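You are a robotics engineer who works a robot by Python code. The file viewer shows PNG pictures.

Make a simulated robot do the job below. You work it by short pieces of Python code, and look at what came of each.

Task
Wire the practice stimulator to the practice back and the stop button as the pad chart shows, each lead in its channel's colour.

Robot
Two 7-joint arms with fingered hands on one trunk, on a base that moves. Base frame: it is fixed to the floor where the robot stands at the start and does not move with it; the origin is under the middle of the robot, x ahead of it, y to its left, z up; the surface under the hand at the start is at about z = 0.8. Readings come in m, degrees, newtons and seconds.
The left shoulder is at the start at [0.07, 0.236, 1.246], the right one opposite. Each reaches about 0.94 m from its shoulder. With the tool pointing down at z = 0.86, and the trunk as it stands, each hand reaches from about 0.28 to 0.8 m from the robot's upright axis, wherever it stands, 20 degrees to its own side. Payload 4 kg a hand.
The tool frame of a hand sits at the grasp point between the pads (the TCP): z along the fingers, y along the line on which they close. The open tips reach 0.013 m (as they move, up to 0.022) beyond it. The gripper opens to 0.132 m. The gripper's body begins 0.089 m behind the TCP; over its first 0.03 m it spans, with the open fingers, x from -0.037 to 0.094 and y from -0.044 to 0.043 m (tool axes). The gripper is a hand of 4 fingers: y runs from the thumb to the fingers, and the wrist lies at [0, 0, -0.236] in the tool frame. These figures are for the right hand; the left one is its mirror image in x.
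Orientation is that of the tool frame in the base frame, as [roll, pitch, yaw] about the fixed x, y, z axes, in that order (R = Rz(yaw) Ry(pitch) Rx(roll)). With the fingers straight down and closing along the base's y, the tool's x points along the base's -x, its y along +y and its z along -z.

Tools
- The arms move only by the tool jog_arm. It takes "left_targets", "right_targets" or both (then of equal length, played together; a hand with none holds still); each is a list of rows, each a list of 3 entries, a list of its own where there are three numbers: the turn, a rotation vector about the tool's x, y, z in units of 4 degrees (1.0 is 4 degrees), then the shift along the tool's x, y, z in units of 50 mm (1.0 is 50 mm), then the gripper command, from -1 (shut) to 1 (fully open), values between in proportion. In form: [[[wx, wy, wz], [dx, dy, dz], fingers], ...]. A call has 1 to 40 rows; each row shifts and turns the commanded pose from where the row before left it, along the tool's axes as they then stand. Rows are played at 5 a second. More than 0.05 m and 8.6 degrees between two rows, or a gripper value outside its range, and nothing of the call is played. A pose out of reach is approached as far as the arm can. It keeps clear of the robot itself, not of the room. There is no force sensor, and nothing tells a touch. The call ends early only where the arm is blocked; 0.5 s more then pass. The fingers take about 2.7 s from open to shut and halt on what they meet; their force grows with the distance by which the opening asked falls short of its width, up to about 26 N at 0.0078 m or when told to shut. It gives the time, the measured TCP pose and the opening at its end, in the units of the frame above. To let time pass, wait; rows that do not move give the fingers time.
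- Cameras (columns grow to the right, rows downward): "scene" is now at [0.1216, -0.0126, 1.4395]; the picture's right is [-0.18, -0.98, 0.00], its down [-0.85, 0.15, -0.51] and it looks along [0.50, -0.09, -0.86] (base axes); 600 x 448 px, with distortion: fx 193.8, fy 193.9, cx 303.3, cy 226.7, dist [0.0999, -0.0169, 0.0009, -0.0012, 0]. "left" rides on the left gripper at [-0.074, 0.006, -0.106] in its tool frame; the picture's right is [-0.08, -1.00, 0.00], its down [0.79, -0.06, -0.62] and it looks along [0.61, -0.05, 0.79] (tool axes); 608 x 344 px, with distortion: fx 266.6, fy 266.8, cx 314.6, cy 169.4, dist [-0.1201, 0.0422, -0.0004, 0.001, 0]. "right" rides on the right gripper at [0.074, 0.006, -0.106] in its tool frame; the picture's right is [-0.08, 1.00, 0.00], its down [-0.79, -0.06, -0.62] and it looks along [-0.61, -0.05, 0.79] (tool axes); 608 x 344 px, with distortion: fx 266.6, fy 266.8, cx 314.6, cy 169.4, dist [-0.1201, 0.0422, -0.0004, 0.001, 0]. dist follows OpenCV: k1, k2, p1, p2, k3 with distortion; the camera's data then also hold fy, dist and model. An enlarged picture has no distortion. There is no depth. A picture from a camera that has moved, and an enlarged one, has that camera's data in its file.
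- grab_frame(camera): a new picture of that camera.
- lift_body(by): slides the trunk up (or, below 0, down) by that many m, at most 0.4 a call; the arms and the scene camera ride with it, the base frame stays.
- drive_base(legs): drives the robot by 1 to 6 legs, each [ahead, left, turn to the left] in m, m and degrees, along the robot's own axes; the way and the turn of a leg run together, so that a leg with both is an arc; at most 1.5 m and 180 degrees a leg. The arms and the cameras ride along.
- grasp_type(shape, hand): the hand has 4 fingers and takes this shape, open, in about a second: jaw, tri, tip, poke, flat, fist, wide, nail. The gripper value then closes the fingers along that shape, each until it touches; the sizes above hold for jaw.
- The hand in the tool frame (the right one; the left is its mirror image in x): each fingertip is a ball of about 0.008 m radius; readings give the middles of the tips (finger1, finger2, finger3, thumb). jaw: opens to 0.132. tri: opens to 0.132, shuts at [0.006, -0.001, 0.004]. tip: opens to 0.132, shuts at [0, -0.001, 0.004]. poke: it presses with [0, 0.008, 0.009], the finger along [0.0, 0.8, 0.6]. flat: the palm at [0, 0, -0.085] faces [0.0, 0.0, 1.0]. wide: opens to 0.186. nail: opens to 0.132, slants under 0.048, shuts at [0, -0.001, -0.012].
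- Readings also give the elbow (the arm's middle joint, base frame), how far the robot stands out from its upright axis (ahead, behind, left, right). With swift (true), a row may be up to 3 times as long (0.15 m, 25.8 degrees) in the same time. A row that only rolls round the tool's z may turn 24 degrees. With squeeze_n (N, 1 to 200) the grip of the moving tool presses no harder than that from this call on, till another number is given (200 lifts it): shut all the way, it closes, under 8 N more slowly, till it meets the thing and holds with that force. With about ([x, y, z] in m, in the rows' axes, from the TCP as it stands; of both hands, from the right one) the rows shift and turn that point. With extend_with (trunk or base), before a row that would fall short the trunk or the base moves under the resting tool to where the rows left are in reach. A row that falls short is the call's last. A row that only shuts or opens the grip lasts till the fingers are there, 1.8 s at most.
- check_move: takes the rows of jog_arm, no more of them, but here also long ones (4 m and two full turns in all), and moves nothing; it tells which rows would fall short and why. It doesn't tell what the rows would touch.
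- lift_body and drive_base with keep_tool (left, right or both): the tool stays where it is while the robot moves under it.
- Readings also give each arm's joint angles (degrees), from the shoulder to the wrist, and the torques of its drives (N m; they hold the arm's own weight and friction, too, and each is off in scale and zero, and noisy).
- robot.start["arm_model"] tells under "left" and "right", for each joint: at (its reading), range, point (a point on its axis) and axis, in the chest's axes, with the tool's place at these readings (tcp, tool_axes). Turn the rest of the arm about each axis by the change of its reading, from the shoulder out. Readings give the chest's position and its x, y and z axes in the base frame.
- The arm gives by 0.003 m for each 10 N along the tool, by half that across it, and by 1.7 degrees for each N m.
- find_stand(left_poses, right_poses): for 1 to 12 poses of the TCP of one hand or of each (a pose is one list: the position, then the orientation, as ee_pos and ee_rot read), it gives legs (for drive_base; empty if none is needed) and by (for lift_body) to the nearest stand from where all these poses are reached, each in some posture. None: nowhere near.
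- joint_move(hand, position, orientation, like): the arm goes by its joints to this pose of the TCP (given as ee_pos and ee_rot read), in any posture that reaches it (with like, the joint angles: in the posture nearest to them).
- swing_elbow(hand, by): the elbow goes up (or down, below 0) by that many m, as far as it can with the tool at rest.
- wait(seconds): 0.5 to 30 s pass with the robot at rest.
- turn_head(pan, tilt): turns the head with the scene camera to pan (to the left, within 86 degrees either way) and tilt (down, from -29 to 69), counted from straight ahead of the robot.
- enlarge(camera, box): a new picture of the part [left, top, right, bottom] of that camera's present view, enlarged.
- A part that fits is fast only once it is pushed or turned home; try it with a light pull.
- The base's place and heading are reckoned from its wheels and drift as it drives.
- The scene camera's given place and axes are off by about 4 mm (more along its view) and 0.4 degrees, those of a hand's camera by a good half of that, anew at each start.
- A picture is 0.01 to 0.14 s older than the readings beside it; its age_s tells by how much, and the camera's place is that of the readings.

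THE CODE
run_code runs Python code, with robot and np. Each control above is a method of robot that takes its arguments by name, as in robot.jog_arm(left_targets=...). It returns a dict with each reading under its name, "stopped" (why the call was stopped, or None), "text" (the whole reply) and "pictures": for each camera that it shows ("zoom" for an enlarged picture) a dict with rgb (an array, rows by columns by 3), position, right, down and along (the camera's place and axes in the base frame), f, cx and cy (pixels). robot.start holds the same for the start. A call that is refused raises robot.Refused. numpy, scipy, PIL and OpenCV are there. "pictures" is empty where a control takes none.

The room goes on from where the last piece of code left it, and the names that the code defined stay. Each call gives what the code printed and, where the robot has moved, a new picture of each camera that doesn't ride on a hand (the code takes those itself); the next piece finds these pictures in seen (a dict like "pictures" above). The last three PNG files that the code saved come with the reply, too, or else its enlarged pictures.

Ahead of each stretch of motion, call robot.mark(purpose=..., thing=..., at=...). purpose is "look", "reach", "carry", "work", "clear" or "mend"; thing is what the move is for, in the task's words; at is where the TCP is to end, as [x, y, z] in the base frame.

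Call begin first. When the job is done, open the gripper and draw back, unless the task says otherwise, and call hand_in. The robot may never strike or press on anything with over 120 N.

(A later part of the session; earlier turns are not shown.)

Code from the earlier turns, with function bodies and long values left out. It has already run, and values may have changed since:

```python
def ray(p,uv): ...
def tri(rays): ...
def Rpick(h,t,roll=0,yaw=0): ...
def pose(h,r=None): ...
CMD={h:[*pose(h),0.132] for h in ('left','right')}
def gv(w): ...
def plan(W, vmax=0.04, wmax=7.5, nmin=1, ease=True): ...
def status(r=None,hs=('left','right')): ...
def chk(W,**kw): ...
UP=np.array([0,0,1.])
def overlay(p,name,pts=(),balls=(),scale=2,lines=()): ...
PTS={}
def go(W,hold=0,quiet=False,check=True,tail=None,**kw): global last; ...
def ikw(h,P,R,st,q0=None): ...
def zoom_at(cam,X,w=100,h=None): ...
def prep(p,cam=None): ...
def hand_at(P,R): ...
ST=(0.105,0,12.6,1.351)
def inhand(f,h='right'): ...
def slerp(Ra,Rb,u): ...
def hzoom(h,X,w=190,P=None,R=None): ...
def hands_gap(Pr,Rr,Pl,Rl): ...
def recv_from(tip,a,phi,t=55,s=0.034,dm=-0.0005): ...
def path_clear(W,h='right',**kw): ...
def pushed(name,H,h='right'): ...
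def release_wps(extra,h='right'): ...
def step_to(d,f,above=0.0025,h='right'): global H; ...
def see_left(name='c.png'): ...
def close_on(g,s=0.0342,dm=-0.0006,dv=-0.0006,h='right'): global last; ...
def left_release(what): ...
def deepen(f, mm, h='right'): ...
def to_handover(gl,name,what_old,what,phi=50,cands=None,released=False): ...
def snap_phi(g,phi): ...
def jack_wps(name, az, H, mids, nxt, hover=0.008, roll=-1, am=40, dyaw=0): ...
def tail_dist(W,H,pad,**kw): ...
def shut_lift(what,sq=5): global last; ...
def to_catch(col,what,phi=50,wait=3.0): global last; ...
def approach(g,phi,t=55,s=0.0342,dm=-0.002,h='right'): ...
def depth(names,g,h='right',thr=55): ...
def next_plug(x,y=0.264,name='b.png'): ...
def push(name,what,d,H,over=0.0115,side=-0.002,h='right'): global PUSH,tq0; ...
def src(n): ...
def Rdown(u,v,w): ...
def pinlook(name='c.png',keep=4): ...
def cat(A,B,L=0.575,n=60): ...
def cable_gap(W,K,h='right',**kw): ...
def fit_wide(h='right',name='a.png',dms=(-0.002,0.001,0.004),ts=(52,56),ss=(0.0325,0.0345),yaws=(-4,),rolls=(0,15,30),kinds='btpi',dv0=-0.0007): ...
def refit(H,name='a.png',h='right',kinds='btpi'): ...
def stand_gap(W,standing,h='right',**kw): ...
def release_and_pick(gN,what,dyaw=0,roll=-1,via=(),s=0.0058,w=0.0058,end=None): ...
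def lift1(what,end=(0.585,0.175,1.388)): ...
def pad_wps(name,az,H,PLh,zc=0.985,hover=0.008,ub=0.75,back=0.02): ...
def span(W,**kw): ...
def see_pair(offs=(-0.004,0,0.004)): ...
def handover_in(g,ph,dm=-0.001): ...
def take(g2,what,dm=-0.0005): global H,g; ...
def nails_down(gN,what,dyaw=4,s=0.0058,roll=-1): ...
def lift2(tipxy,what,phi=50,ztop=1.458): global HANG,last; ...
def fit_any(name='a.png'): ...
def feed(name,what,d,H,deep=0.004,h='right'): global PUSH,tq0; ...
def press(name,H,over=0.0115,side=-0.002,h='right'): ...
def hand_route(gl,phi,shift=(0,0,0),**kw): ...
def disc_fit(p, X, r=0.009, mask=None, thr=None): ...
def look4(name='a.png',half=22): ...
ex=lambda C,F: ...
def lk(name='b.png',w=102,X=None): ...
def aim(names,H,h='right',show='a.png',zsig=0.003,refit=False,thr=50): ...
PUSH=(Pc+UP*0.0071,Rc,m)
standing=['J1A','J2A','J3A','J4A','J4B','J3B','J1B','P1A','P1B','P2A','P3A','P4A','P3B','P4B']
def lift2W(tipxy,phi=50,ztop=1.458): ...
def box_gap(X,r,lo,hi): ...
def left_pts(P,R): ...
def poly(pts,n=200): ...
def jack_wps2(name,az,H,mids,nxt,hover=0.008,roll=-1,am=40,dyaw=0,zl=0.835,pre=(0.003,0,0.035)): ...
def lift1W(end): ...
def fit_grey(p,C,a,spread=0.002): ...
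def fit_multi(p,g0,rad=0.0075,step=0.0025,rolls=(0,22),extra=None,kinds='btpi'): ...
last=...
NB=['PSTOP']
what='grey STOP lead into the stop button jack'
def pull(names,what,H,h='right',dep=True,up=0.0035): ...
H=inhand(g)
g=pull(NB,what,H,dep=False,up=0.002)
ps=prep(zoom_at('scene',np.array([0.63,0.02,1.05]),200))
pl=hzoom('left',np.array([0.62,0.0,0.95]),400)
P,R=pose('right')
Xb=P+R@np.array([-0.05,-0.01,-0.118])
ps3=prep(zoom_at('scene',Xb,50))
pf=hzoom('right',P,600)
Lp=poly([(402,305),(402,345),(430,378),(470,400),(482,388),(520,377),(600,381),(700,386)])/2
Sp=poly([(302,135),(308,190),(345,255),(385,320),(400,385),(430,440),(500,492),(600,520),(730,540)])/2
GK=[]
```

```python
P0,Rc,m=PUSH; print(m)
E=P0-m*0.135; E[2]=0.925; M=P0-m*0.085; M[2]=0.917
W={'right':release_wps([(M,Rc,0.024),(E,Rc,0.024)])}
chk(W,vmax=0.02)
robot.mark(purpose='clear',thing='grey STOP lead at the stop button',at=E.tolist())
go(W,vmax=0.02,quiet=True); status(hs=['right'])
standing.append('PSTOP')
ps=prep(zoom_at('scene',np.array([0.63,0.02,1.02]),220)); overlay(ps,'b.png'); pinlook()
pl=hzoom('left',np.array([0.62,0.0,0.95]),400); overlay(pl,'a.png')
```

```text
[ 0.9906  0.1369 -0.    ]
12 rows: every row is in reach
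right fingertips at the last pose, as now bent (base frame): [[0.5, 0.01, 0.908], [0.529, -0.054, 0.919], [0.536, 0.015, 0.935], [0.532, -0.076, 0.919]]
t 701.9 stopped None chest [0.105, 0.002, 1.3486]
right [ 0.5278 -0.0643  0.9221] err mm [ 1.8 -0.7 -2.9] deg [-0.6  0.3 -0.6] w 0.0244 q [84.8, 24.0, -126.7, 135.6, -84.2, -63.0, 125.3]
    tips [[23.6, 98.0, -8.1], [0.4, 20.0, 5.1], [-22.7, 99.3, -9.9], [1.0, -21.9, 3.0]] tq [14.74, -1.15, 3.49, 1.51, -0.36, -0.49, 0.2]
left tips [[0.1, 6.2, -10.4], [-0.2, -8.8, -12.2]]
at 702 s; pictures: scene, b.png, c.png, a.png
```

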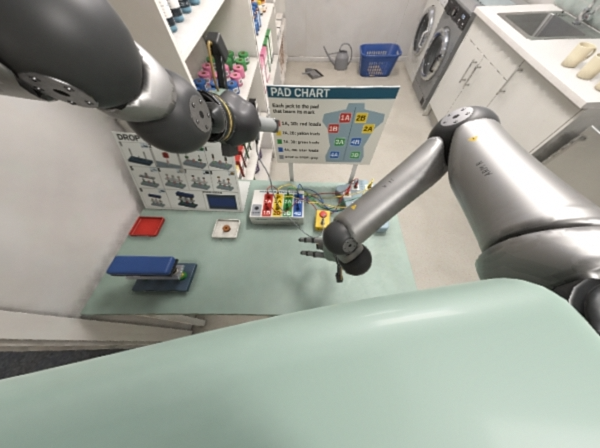

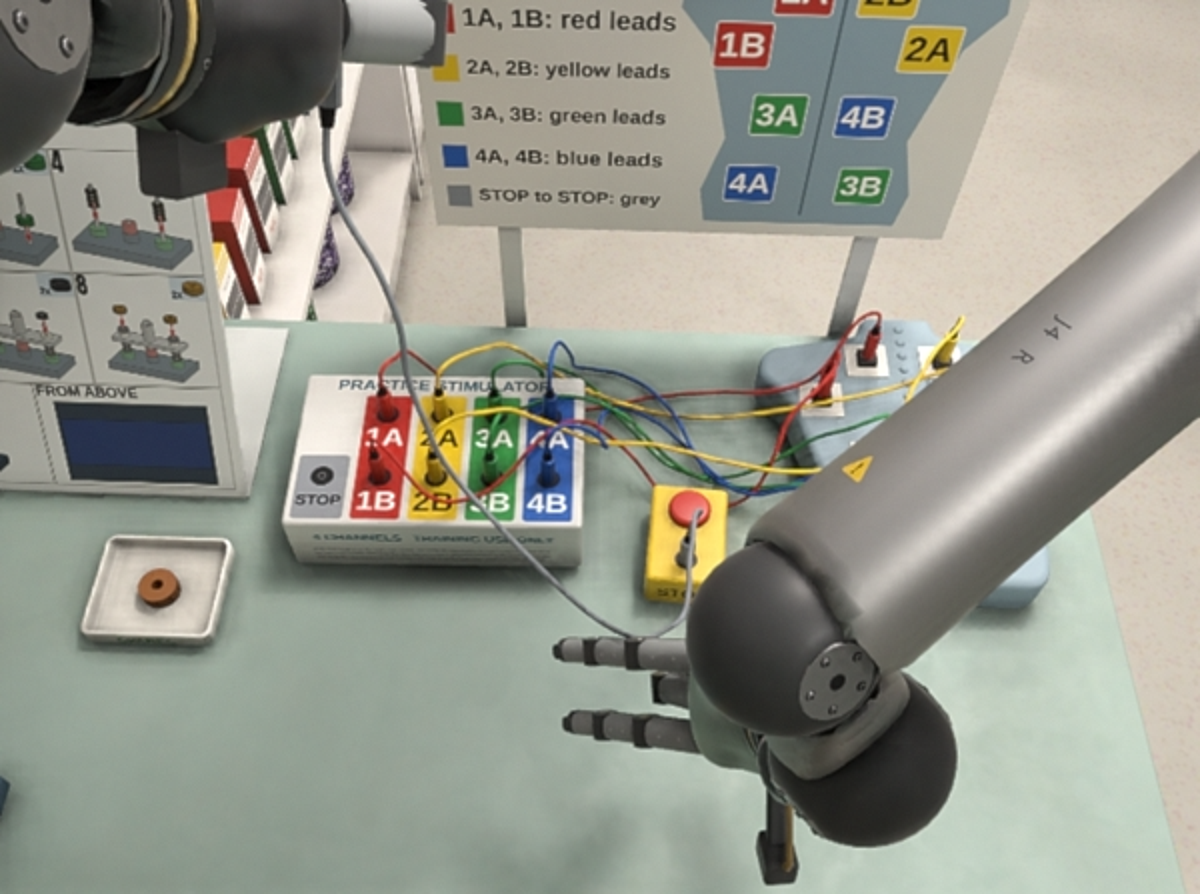

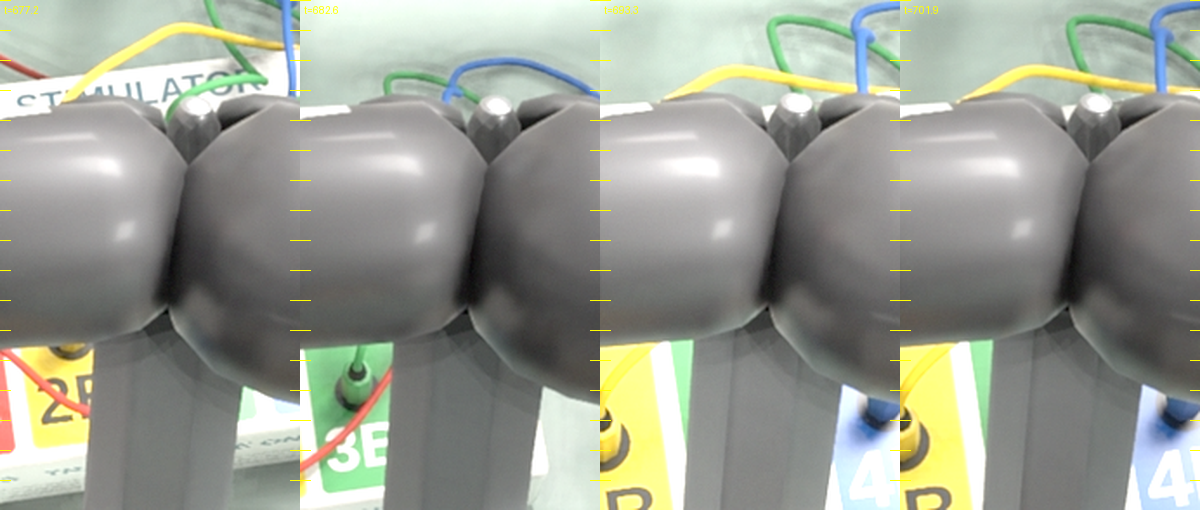

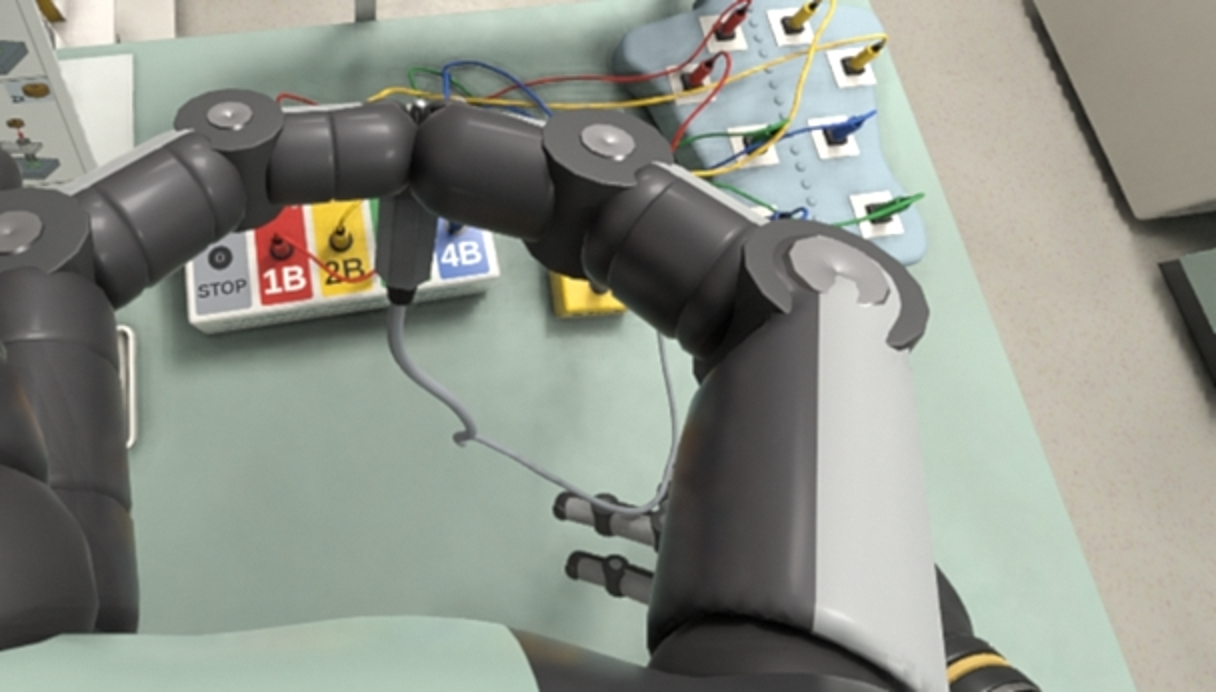

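```python
Lp=poly([(399,305),(396,345),(425,385),(462,415),(468,437),(520,465),(580,498),(630,511),(662,490),(673,420),(660,335)])/2
Sp=poly([(327,130),(333,190),(370,260),(400,330),(415,410),(455,480),(510,540),(570,600),(635,637),(675,620),(692,570),(697,512)])/2
GK=[]; j0=0
for k,s in enumerate(Sp[::8]):
    r1=ray(ps,s); c=[(j,tri([r1,ray(pl,Lp[j])])) for j in range(max(0,j0-3),min(200,j0+40))]; j0,best=min(c,key=lambda x:np.sum(x[1][1])); GK.append(best[0]); print(best[0].round(3),round(np.sum(best[1])*1000,1),end=' | ')
print()
gl=see_left(); HLk=inhand(gl,'left'); print(gl['tip'],gl['tail'],gl['a'])
rest,ph,Pr=hand_route(gl,40,(0,0,0),zb=0.0,dam=-25); print(ph,[w[0].round(3).tolist() for w in rest],[w[1][:,2].round(2).tolist() for w in rest])
print(robot.start['arm_model']['right']['range'])
```

```text
[0.601 0.137 1.257] 0.1 | [0.592 0.137 1.248] 0.7 | [0.593 0.136 1.233] 1.9 | [0.595 0.135 1.216] 0.5 | [0.589 0.129 1.207] 0.0 | [0.586 0.124 1.193] 0.2 | [0.574 0.117 1.188] 0.0 | [0.573 0.115 1.171] 0.5 | [0.572 0.113 1.152] 3.2 | [0.571 0.112 1.132] 6.2 | [0.57 0.11 1.11] 7.4 | [0.57  0.106 1.087] 5.7 | [0.57  0.1   1.063] 1.5 | [0.563 0.091 1.05 ] 0.3 | [0.558 0.079 1.036] 0.4 | [0.553 0.067 1.022] 0.1 | [0.545 0.055 1.012] 0.1 | [0.536 0.042 1.004] 0.1 | [0.528 0.028 0.992] 0.4 | [0.523 0.012 0.98 ] 0.4 | [ 0.524 -0.006  0.97 ] 0.3 | [ 0.536 -0.025  0.962] 0.2 | [ 0.56  -0.037  0.951] 0.2 | [ 0.588 -0.041  0.944] 0.0 | [ 0.61  -0.042  0.949] 0.4 | 
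left plug 54 b52/56 t12/12 p0/0 i20/21  tip (tool) [-5.6 -2.  -4.5] a (tool) [-0.999  0.004 -0.041]
[0.6275 0.1316 1.2977] [0.6043 0.1356 1.2562] [ 0.4861 -0.0839  0.8699]
23.68595481323813 [[0.549, 0.014, 1.071], [0.542, 0.101, 1.276], [0.584, 0.12, 1.274]] [[0.63, 0.76, 0.14], [0.81, 0.27, 0.51], [0.85, 0.2, 0.49]]
[[-66.0, 170.0], [-23.0, 147.0], [-147.0, 147.0], [2.0, 144.0], [-84.0, 84.0], [-115.0, 115.0], [-172.0, 172.0]]
at 702 s; pictures: c.png
```

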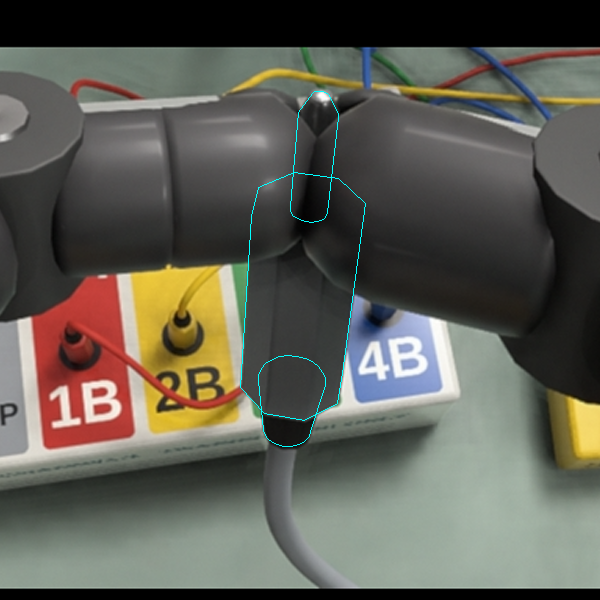

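```python
GK=np.array(GK); K=np.vstack([GK,np.linspace(GK[-1],PTS['PSTOP']+UP*0.05,6)]); K=np.vstack([np.linspace(K[i],K[i+1],3) for i in range(len(K)-1)])
Pc,Rc,wc=CMD['right']; Rm=rest[0][1]
def mk(a,b,c):
    return [(np.array(a),slerp(Rc,Rm,0.05),wc),(np.array(b),slerp(Rc,Rm,0.75),wc),(np.array(c),slerp(Rm,rest[1][1],0.5),wc),rest[1],rest[2]]
for a,b,c in [((0.545,-0.14,0.935),(0.60,-0.14,1.05),(0.565,-0.01,1.21)),((0.545,-0.15,0.935),(0.63,-0.16,1.06),(0.58,-0.03,1.22))]:
    W={'right':mk(a,b,c)}; print(cable_gap(W,K)); path_clear(W); stand_gap(W,standing); chk(W)
    q=np.array(last['right_joint angles']); pp,rr=plan(W)[1]['right']
    for P,R in list(zip(pp,rr))[::4]:
        q,e=ikw('right',P,R,ST,q); print(P.round(3),(P-R[:,2]*0.236).round(3),q.round(0),round(e,4))
```

```text
[-2, -5, 14, 23, 25, 36, 53, 73, 94, 102, 108, 113, 119, 125, 131, 138, 138, 137, 137, 141, 143, 130, 115, 102, 90, 80, 76, 68, 61, 57, 52, 33, 23]
max x 0.634 min z 0.912 hands gap 13 rows 33
gap to standing plugs and their cable bows [206, 214, 222, 233, 247, 252, 256, 265, 278, 293, 311, 329, 339, 336, 317, 308]
33 rows: every row is in reach
right fingertips at the last pose, as now bent (base frame): [[0.611, 0.024, 1.255], [0.602, 0.106, 1.265], [0.628, 0.042, 1.216], [0.585, 0.142, 1.276]]
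[ 0.53  -0.085  0.927] [ 0.398 -0.122  1.118] [  72.   44. -111.  137.  -73.  -69.   93.] 0.0
[ 0.56  -0.14   0.951] [ 0.429 -0.23   1.125] [ 48.  83. -97. 139.  -1. -42.  19.] 0.0
[ 0.587 -0.14   0.994] [ 0.452 -0.291  1.116] [ 35.  90. -87. 133.  13. -12.  29.] 0.0
[ 0.6   -0.14   1.045] [ 0.459 -0.323  1.094] [ 24.  89. -82. 127.  32.   8.  43.] 0.0
[ 0.593 -0.116  1.105] [ 0.45  -0.303  1.09 ] [ 16.  85. -77. 128.  45.  15.  61.] 0.0
[ 0.576 -0.055  1.171] [ 0.424 -0.221  1.099] [  9.  71. -70. 135.  52.  12.  68.] 0.0
[0.561 0.008 1.225] [ 0.394 -0.118  1.115] [  2.  47. -63. 138.  51.   8.  68.] 0.0
[0.545 0.076 1.27 ] [ 0.361 -0.007  1.148] [ -1.  19. -63. 135.  48.   7.  69.] 0.0
[0.584 0.12  1.274] [0.384 0.072 1.158] [  2.   2. -60. 123.  51.   9.  83.] 0.0
[-2, -3, 17, 29, 33, 42, 58, 78, 100, 115, 126, 132, 138, 145, 150, 156, 160, 160, 161, 162, 165, 166, 149, 134, 119, 104, 90, 81, 71, 62, 57, 51, 32, 23]
max x 0.656 min z 0.912 hands gap 13 rows 34
gap to standing plugs and their cable bows [203, 215, 222, 232, 244, 258, 261, 268, 279, 294, 311, 329, 340, 335, 317, 308]
34 rows: every row is in reach
right fingertips at the last pose, as now bent (base frame): [[0.611, 0.025, 1.255], [0.602, 0.106, 1.265], [0.628, 0.042, 1.215], [0.585, 0.143, 1.276]]
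[ 0.53  -0.084  0.926] [ 0.397 -0.121  1.118] [  73.   43. -113.  137.  -74.  -68.   96.] 0.0
[ 0.561 -0.154  0.948] [ 0.429 -0.237  1.125] [ 49.  84. -97. 139.  -3. -42.  18.] 0.0
[ 0.602 -0.158  0.993] [ 0.468 -0.304  1.122] [ 38.  91. -86. 131.   9. -11.  30.] 0.0
[ 0.629 -0.16   1.047] [ 0.489 -0.341  1.107] [ 29.  91. -81. 124.  26.   9.  46.] 0.0
[ 0.623 -0.144  1.106] [ 0.481 -0.332  1.101] [ 21.  88. -78. 124.  42.  17.  65.] 0.0
[ 0.601 -0.088  1.172] [ 0.452 -0.26   1.11 ] [ 14.  79. -72. 132.  51.  13.  74.] 0.0
[ 0.578 -0.024  1.224] [ 0.415 -0.158  1.119] [  5.  57. -64. 138.  53.   8.  73.] 0.0
[0.551 0.054 1.265] [ 0.372 -0.039  1.143] [  0.  27. -62. 137.  49.   6.  69.] 0.0
[0.57  0.115 1.275] [0.372 0.064 1.157] [  0.   3. -61. 125.  51.   9.  80.] 0.0
at 702 s; pictures: scene
```

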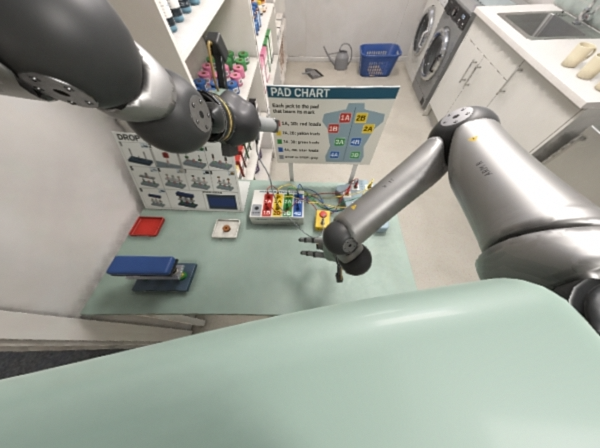

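```python
for phi in (15,23.7,32.5,45,68.7):
    Pr_,Rr_,m_=recv_from(gl['tip'],gl['a'],phi,55.5,0.0345,0); print(phi,[hands_gap(Pr_-m_*b,Rr_,*pose('left')) for b in (0.024,0)])
print(hands_gap(rest[2][0],rest[2][1],*CMD['left'][:2]))
```

```text
15 [(11, [0.0, 14.0, 5.0], [-0.0, -32.0, -22.0]), (12, [0.0, -17.0, 3.0], [-0.0, 14.0, 5.0])]
23.7 [(11, [0.0, 14.0, 5.0], [-0.0, -32.0, -22.0]), (13, [0.0, -17.0, 3.0], [-0.0, 14.0, 5.0])]
32.5 [(12, [0.0, 14.0, 5.0], [-0.0, -32.0, -22.0]), (14, [0.0, -17.0, 3.0], [-0.0, 14.0, 5.0])]
45 [(13, [0.0, -17.0, 3.0], [-0.0, -24.0, -10.0]), (15, [0.0, -17.0, 3.0], [-0.0, 14.0, 5.0])]
68.7 [(11, [0.0, -17.0, 3.0], [-0.0, -24.0, -10.0]), (17, [0.0, -17.0, 3.0], [-0.0, -17.0, 3.0])]
(13, [0.0, 14.0, 5.0], [-0.0, -32.0, -22.0])
at 702 s; pictures: none, as the robot has not moved
```

```python
what='grey STOP lead'
W={'right':mk((0.545,-0.145,0.932),(0.61,-0.145,1.05),(0.57,-0.015,1.215))}
robot.mark(purpose='reach',thing=what,at=Pr.tolist())
go(W,quiet=True); status(hs=['right']); g=see_pair()
```

```text
t 710.0 stopped None chest [0.1041, 0.0013, 1.3519]
right [0.5912 0.1232 1.269 ] err mm [ 7.5  3.5 -5.5] deg [-0.8  0.4 -0.7] w 0.0242 q [13.8, 6.8, -70.7, 121.1, 66.8, 4.2, 87.0]
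    tips [[23.6, 98.0, -8.1], [0.4, 20.0, 5.1], [-22.7, 99.3, -9.9], [1.0, -21.9, 3.0]] tq [9.39, -5.94, 1.12, 4.89, -0.67, 1.08, 0.15]
one cam 94 {'s': 37.4, 'dm': -19.3, 'dv': 3.3, 't': 54.7, 'yaw': 1.2}
146 ['137/168', '85/89'] [[0.0, 0.0], [0.7, -0.8]] vs left cam [-0.4  0.7 -0.6] [ 0.504 -0.092  0.859] {'s': 37.6, 'dm': -18.8, 'dv': 3.2, 't': 55.8, 'yaw': 1.1}
at 710 s; pictures: scene, a.png
```

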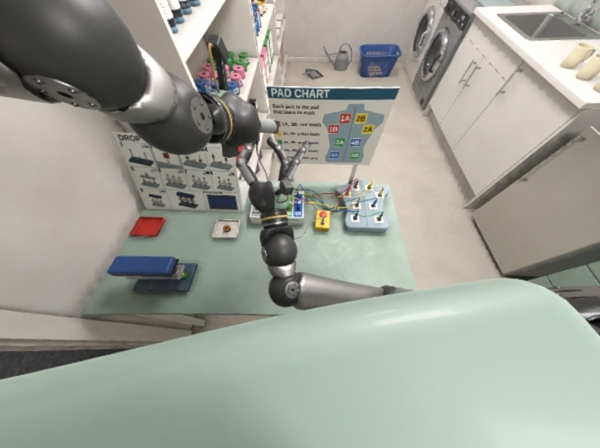

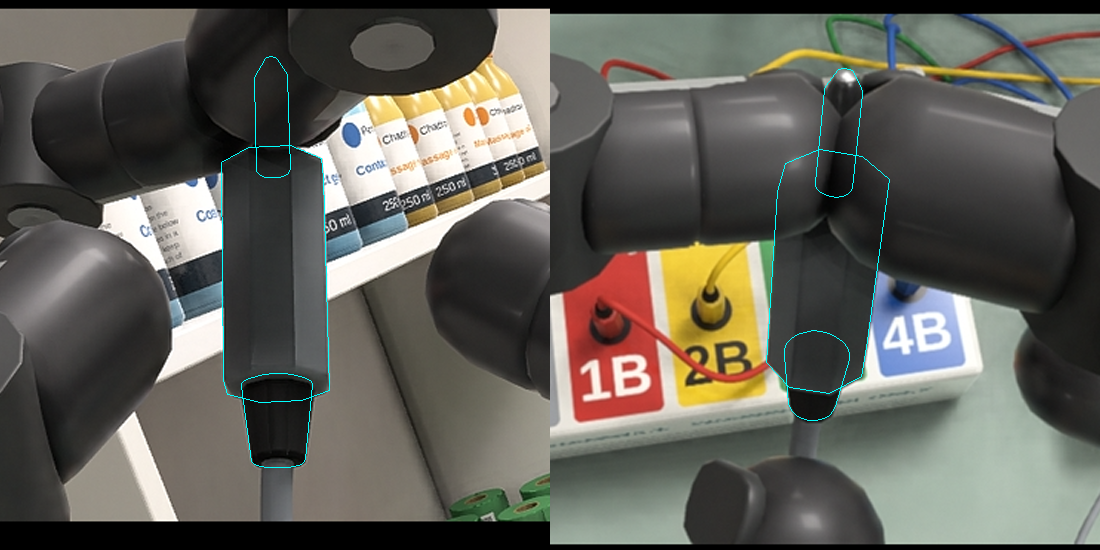

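```python
ph=snap_phi(g,ph); print(ph); g2=handover_in(g,ph)
```

```text
23.42405574823853
one cam 93 {'s': 35.6, 'dm': -2.1, 'dv': 1.0, 't': 54.5, 'yaw': 0.2}
131 ['149/168', '67/90'] [[-0.0, -0.0], [1.5, 0.2]] vs left cam [-0.4  1.6  0.2] [ 0.491 -0.099  0.865] {'s': 35.6, 'dm': -1.9, 'dv': 1.0, 't': 54.6, 'yaw': 0.1}
at 711 s; pictures: scene, a.png
```

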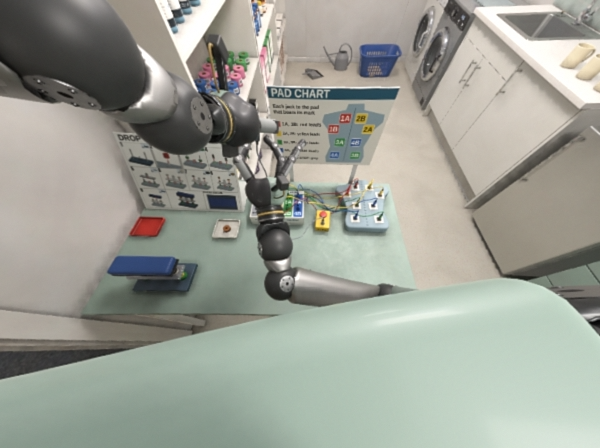

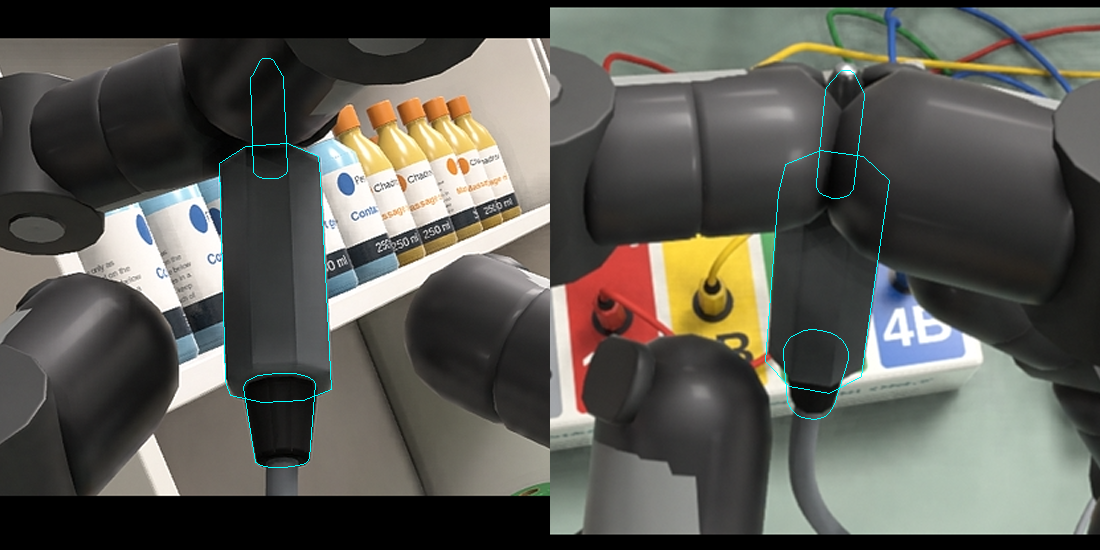

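```python
close_on(g2,s=0.0342,dm=-0.0003); g=fit_any(); status(hs=['right'])
```

```text
shift [1.4 2.  1. ]
t 712.9 w 0.0088
[(53, 56.3), (52, 58.2), (52, 59.7), (52, 57.3)] b50/65 t31/35 p6/8 i8/15  {'s': 34.1, 'dm': 1.1, 'dv': -0.5, 't': 56.3, 'yaw': -1.2}
[(86, 56.4), (86, 56.4), (86, 56.5), (86, 56.5)] b70/81 t37/37 p4/5 i33/34  {'s': 34.1, 'dm': 1.2, 'dv': -0.7, 't': 56.4, 'yaw': -0.5}
t 712.9 stopped None chest [0.1042, 0.0015, 1.3519]
right [0.6076 0.1353 1.2651] err mm [ 8.4  2.2 -7. ] deg [-0.9  0.3 -0.7] w 0.0088 q [14.8, 5.0, -68.9, 117.4, 65.8, 3.5, 90.4]
    tips [[22.8, 91.8, -4.2], [-0.3, 10.3, 5.1], [-23.5, 91.3, -4.1], [-0.6, -11.8, 3.4]] tq [9.73, -7.39, 0.83, 4.69, -0.71, 1.1, 0.07]
at 713 s; pictures: scene, a.png
```

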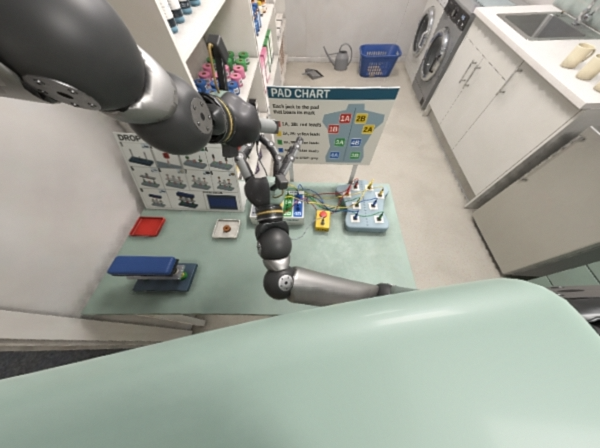

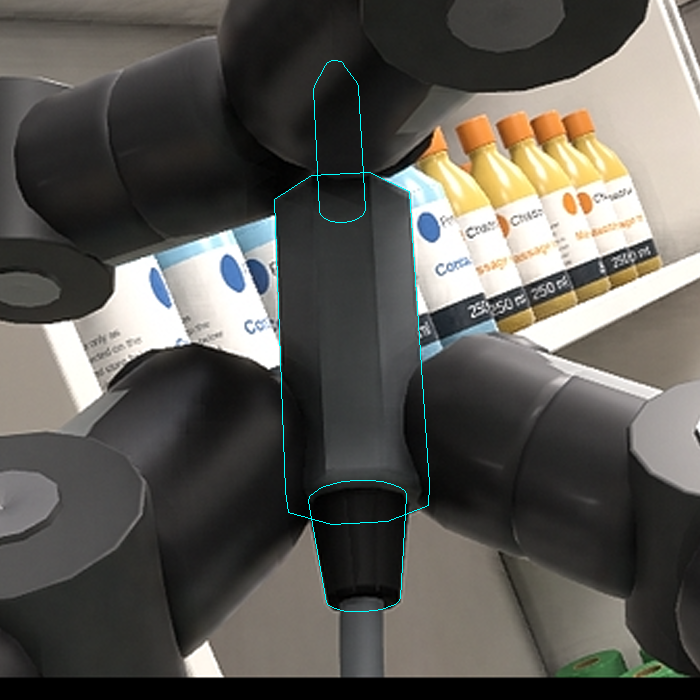

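```python
H=inhand(g); left_release(what); g=fit_any(); H=inhand(g); print(last['right_grip_width'])
print(robot.start['left_ee_pos'],robot.start['left_ee_rot'],robot.start['right_ee_pos'],robot.start['right_ee_rot'],robot.start['left_grip_width'])
PARK=np.array([0.50,0.42,1.14]); RPARK=Rpick('left',0,0,10)
Pc=CMD['right'][0]; Pl,Rl,wl=CMD['left']
mids=[(Pc+[-0.003,-0.017,0.005],0.25),((0.68,0.06,1.25),1.0),((0.735,0.10,1.17),1.5),((0.73,0.195,1.01),1.95)]
kw=dict(vmax=0.045,wmax=8.3)
W=jack_wps2('JSTOP',20,H,mids,None,hover=0.014,pre=(0.003,0,0.03))
L1=Pl+[-0.04,0.08,0.02]
W['left']=[(L1,slerp(Rl,RPARK,0.15),wl),(np.array([0.52,0.36,1.22]),slerp(Rl,RPARK,0.7),0.03),(PARK+[0.002,-0.01,0.015],slerp(Rl,RPARK,0.97),0.132),(PARK,RPARK,0.132),(PARK,RPARK,0.132),(PARK,RPARK,0.132)]
print(gv(0.132)); path_clear(W,**kw); tail_dist(W,H,'PSTOP',**kw); stand_gap(W,standing,**kw); chk(W,**kw)
PS=plan(W,**kw)[1]; print([hands_gap(P,R,Pl,Rl)[0] for P,R,Pl,Rl in zip(*PS['right'],*PS['left'])])
print('sign R',[float(box_gap(*hand_at(P,R),(0.72,0.315,0.8),(0.85,0.7,1.15))[0]) for P,R in zip(*PS['right'])][-10:])
print('sign L',min(box_gap(*left_pts(P,R),(0.72,0.315,0.8),(0.85,0.7,1.15))[0] for P,R in zip(*PS['left'])))
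for h in ('right','left'):
    q=np.array(last[h+'_joint angles'])
    for P,R in list(zip(*PS[h]))[::5]+[(PS[h][0][-1],PS[h][1][-1])]:
        q,e=ikw(h,P,R,ST,q); print(h,P.round(3),q.round(0),round(e,4))
```

```text
[(105, 56.1), (105, 56.1), (105, 56.1), (105, 56.1)] b69/75 t34/35 p39/47 i38/38  {'s': 34.0, 'dm': 1.2, 'dv': -0.6, 't': 56.1, 'yaw': -1.6}
[(109, 56.0), (109, 56.0), (109, 56.0), (109, 56.0)] b70/77 t35/36 p44/50 i38/38  {'s': 34.0, 'dm': 1.2, 'dv': -0.6, 't': 56.0, 'yaw': -1.6}
0.0088
[0.3954, 0.1117, 1.1394] [-180.0, -0.1, 179.9] [0.4405, -0.206, 1.0596] [180.0, 0.0, 179.9] 0.1316
1.0
max x 0.843 min z 0.895 hands gap 29 rows 33
tail to tail max 0.438
gap to standing plugs and their cable bows [260, 254, 248, 239, 230, 220, 198, 173, 146, 119, 89, 60, 37, 38, 28, 21]
33 rows: every row is in reach
left fingertips at the last pose, as now bent (base frame): [[0.394, 0.427, 1.152], [0.485, 0.421, 1.15], [0.402, 0.382, 1.152], [0.512, 0.425, 1.154]]
right fingertips at the last pose, as now bent (base frame): [[0.635, 0.246, 0.893], [0.711, 0.239, 0.901], [0.654, 0.28, 0.917], [0.731, 0.23, 0.902]]
[29, 35, 50, 68, 84, 101, 119, 137, 156, 175, 196, 216, 236, 256, 274, 286, 285, 284, 282, 279, 274, 269, 262, 251, 239, 231, 229, 227, 224, 224, 229, 246, 257]
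sign R [170.7, 147.8, 128.5, 114.3, 101.6, 90.9, 80.4, 66.6, 65.2, 65.5]
sign L 165.8
right [0.598 0.131 1.273] [  7.   4. -61. 120.  53.   7.  87.] 0.0
right [0.6   0.106 1.276] [ 15.  31. -57. 123.  35.  13.  90.] 0.0
right [0.639 0.074 1.266] [ 30.  51. -53. 113.  15.  29.  91.] 0.0
right [0.685 0.06  1.247] [ 56.  55. -62.  98. -13.  45.  72.] 0.0
right [0.73  0.086 1.195] [ 80.  45. -81.  81. -37.  46.  37.] 0.0
right [0.734 0.14  1.1  ] [ 86.  33. -90.  80. -46.  23.  13.] 0.0
right [0.718 0.234 0.955] [ 76.  13. -92.  71. -46.  -7.  -5.] 0.0
right [0.713 0.236 0.913] [ 69.  12. -87.  67. -45. -11. -13.] 0.0
left [0.613 0.144 1.318] [ 132.   33. -100.  135.  -67.  -22.  -95.] 0.0
left [0.566 0.241 1.328] [ 144.   42. -103.  137.  -74.   -3.  -76.] 0.0
left [0.538 0.313 1.274] [ 145.   45. -113.  134.  -78.    6.  -59.] 0.0
left [0.518 0.365 1.214] [ 140.   48. -120.  127.  -79.   13.  -48.] 0.0
left [0.504 0.403 1.165] [ 134.   52. -124.  118.  -80.   18.  -42.] 0.0
left [0.501 0.417 1.144] [ 131.   53. -125.  113.  -80.   20.  -40.] 0.0
left [0.5  0.42 1.14] [ 130.   53. -125.  112.  -80.   20.  -40.] 0.0
left [0.5  0.42 1.14] [ 130.   53. -125.  112.  -80.   20.  -40.] 0.0
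at 716 s; pictures: scene, a.png
```

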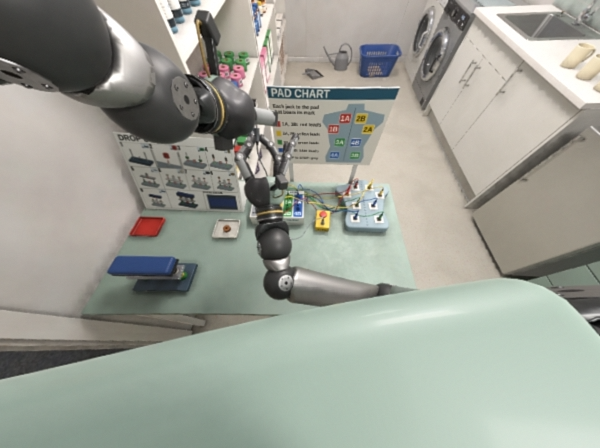

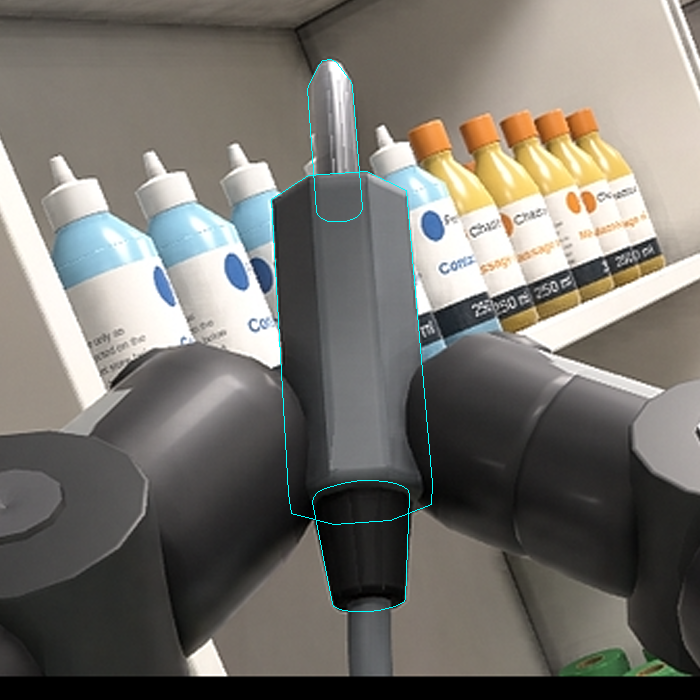

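```python
PARK=np.array([0.51,0.38,1.11])
W['left']=[(L1,slerp(Rl,RPARK,0.15),wl),(np.array([0.53,0.34,1.21]),slerp(Rl,RPARK,0.7),0.132),(PARK+[0.002,-0.005,0.015],slerp(Rl,RPARK,0.97),0.132),(PARK,RPARK,0.132),(PARK,RPARK,0.132),(PARK,RPARK,0.132)]
PS=plan(W,**kw)[1]; gp=[hands_gap(P,R,Pl,Rl)[0] for P,R,Pl,Rl in zip(*PS['right'],*PS['left'])]; print(gp); assert min(gp[5:])>80
robot.mark(purpose='carry',thing='grey STOP lead to the STOP jack',at=W['right'][-1][0].tolist())
go(W,quiet=True,**kw); status(); print(last['left_elbow'])
g=refit(H,name='d.png'); H=inhand(g)
NB=['JSTOP']; Xj,d,f=aim(NB,H)
```

```text
[29, 35, 51, 68, 83, 98, 115, 131, 148, 165, 183, 201, 218, 235, 251, 264, 262, 259, 255, 249, 242, 233, 224, 213, 199, 187, 183, 181, 176, 175, 181, 200, 211]
t 723.2 stopped None chest [0.1071, 0.0022, 1.3533]
left [0.5076 0.3833 1.1092] err mm [-2.4  3.3 -0.8] deg [0.1 0.1 0.3] w 0.1316 q [128.8, 48.4, -128.7, 115.9, -72.1, 18.4, -30.4]
    tips [[-23.1, 101.7, -11.8], [-0.1, 74.3, 5.1], [23.0, 101.7, -12.1], [0.1, -76.0, 3.8]] tq [15.4, -5.92, 7.51, -1.76, -0.16, -0.04, -0.16]
right [0.72   0.2331 0.9055] err mm [ 6.9 -3.2 -7.2] deg [-1.   0.3 -0.7] w 0.0083 q [87.8, 6.0, -125.5, 70.0, -22.5, 3.2, 15.2]
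    tips [[23.2, 83.0, 1.7], [0.0, 9.8, 4.4], [-22.6, 78.4, 3.0], [-0.6, -11.8, 3.4]] tq [22.82, -1.11, 5.27, -1.93, 1.32, 0.03, 0.18]
[0.2673, 0.5289, 1.4943]
104 b75/84 t35/35 p36/52 i34/37  {'s': 34.7, 'dm': 0.8, 'dv': -0.3, 't': 56.1, 'yaw': -2.5}
JSTOP 90 [0.7 1.1 0. ]; 
 offset mm [0.7 1.1 0. ] +- [1.3 3.6 3. ] yaw 0.0 rms 0.0
tip->ring mm [-7.   4.8 -6.1] tilt 1.3
at 723 s; pictures: scene, d.png, b.png, a.png
```

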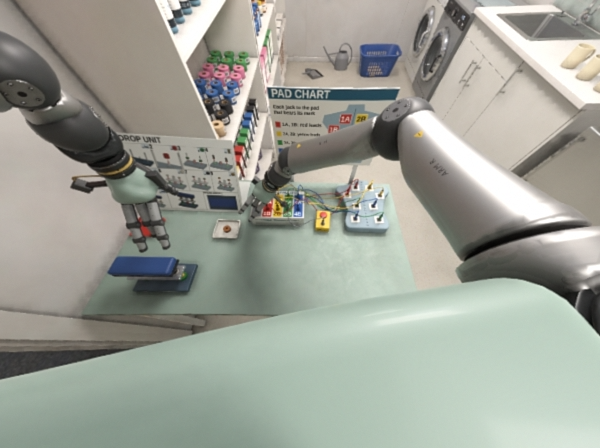

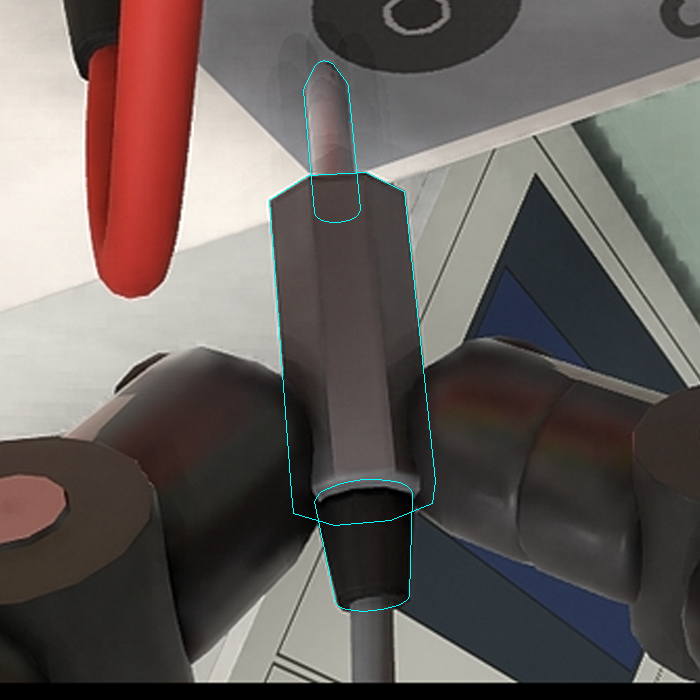

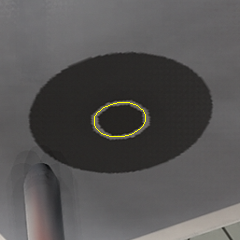

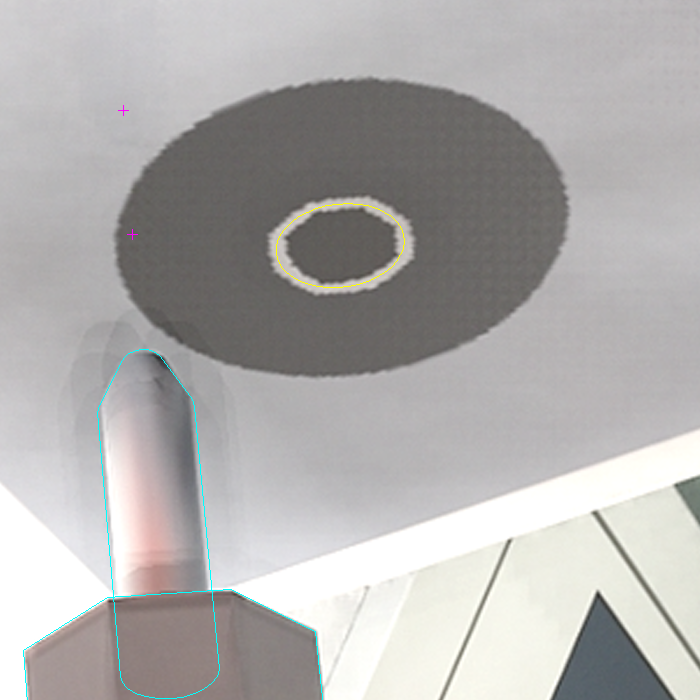

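```python
f=deepen(f,1.2); step_to(Xj-f['tip'],f,above=0.0027)
g=refit(H,name='d.png'); H=inhand(g); Xj,d,f=aim(NB,H)
```

```text
88 b72/77 t34/34 p28/48 i28/32  {'s': 34.6, 'dm': 0.8, 'dv': -0.3, 't': 56.2, 'yaw': -2.6}
JSTOP 90 [-0.4 -0.3  0. ]; 
 offset mm [-0.4 -0.3  0. ] +- [1.6 3.6 3. ] yaw 0.0 rms 0.0
tip->ring mm [-0.9  0.1 -3.4] tilt 1.3
at 724 s; pictures: scene, d.png, b.png, a.png
```

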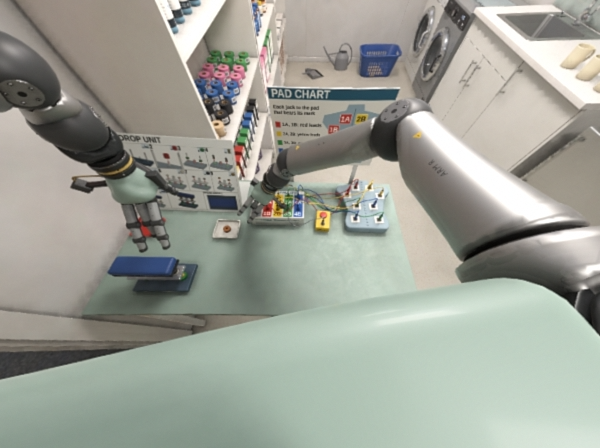

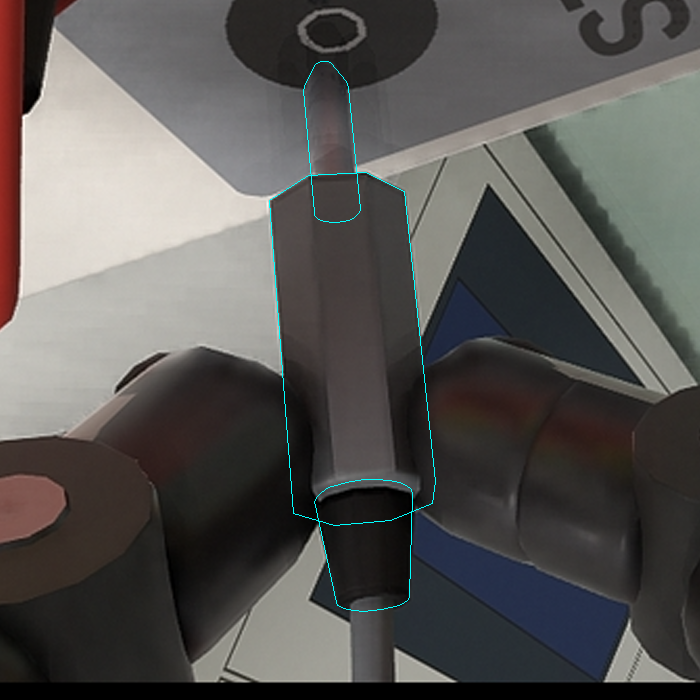

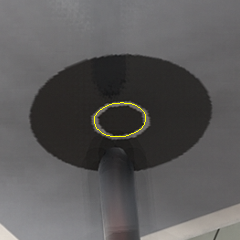

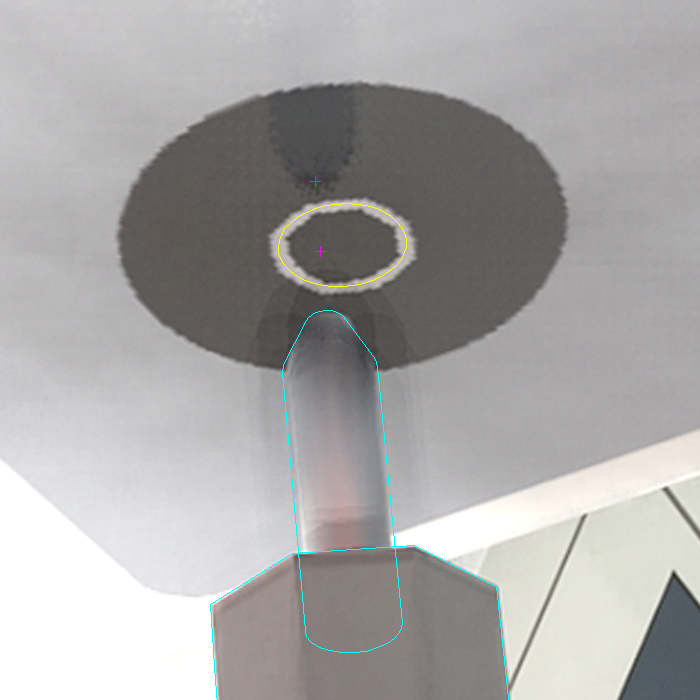

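```python
what='grey STOP lead into the STOP jack'
g=feed('JSTOP',what,d,H)
```

```text
t 725.0 err [ 7.6 -4.1 -6.6] force [-1.2 -0.7 -0.2] w 0.0083
75 b68/80 t29/35 p0/0 i28/32  [ 0.032 -0.022 -0.999] {'s': 34.5, 'dm': 0.9, 'dv': -0.2, 't': 56.3, 'yaw': -3.7}
at 725 s; pictures: scene, a.png, c.png
```

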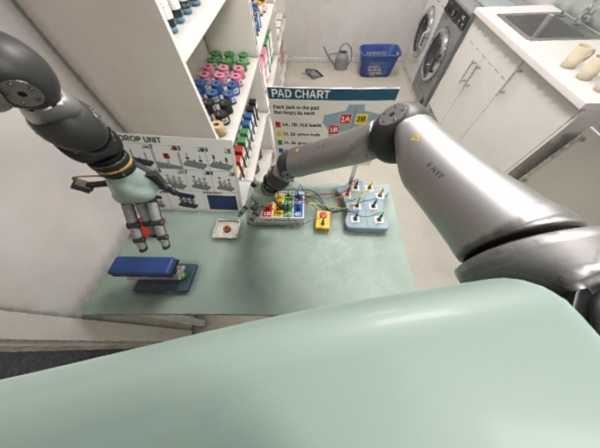

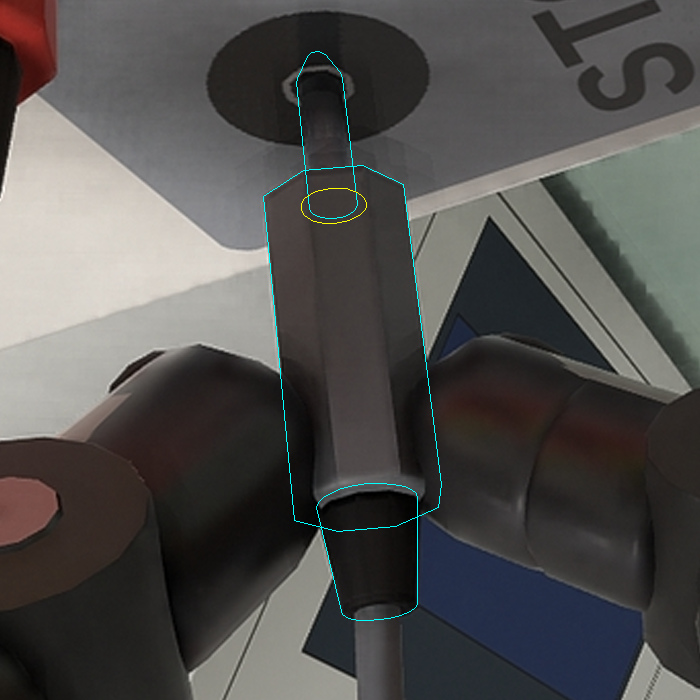

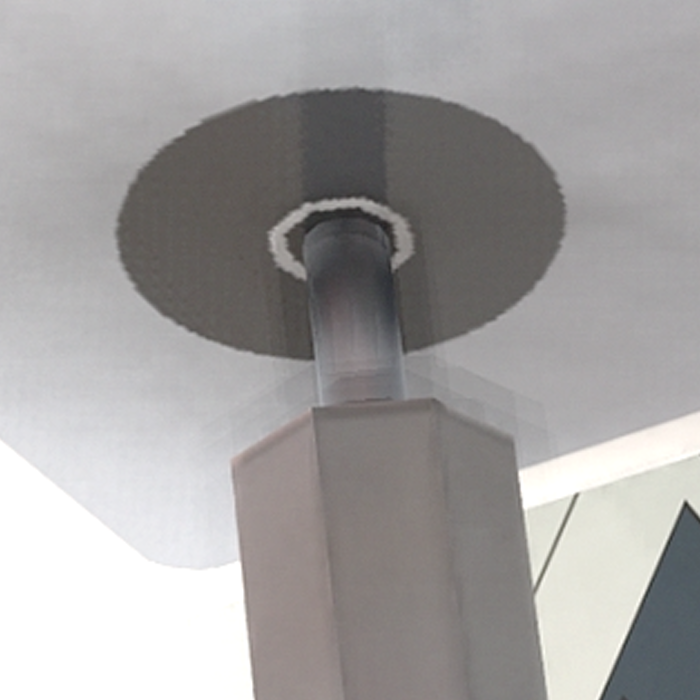

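```python
H=inhand(g); g=press('JSTOP',H,side=-0.0012); p=lk('c.png',w=102,X=PTS['JSTOP']+UP*0.006)
```

```text
t 726.5 err [ 8.7 -2.6  2.9] force [ -1.5   0.7 -15.9] w 0.0093
72 b66/73 t37/37 p0/0 i38/38  [ 0.019 -0.031 -0.999] {'s': 33.2, 'dm': 1.1, 'dv': -0.7, 't': 55.1, 'yaw': -3.1}
at 726 s; pictures: scene, a.png, c.png
```

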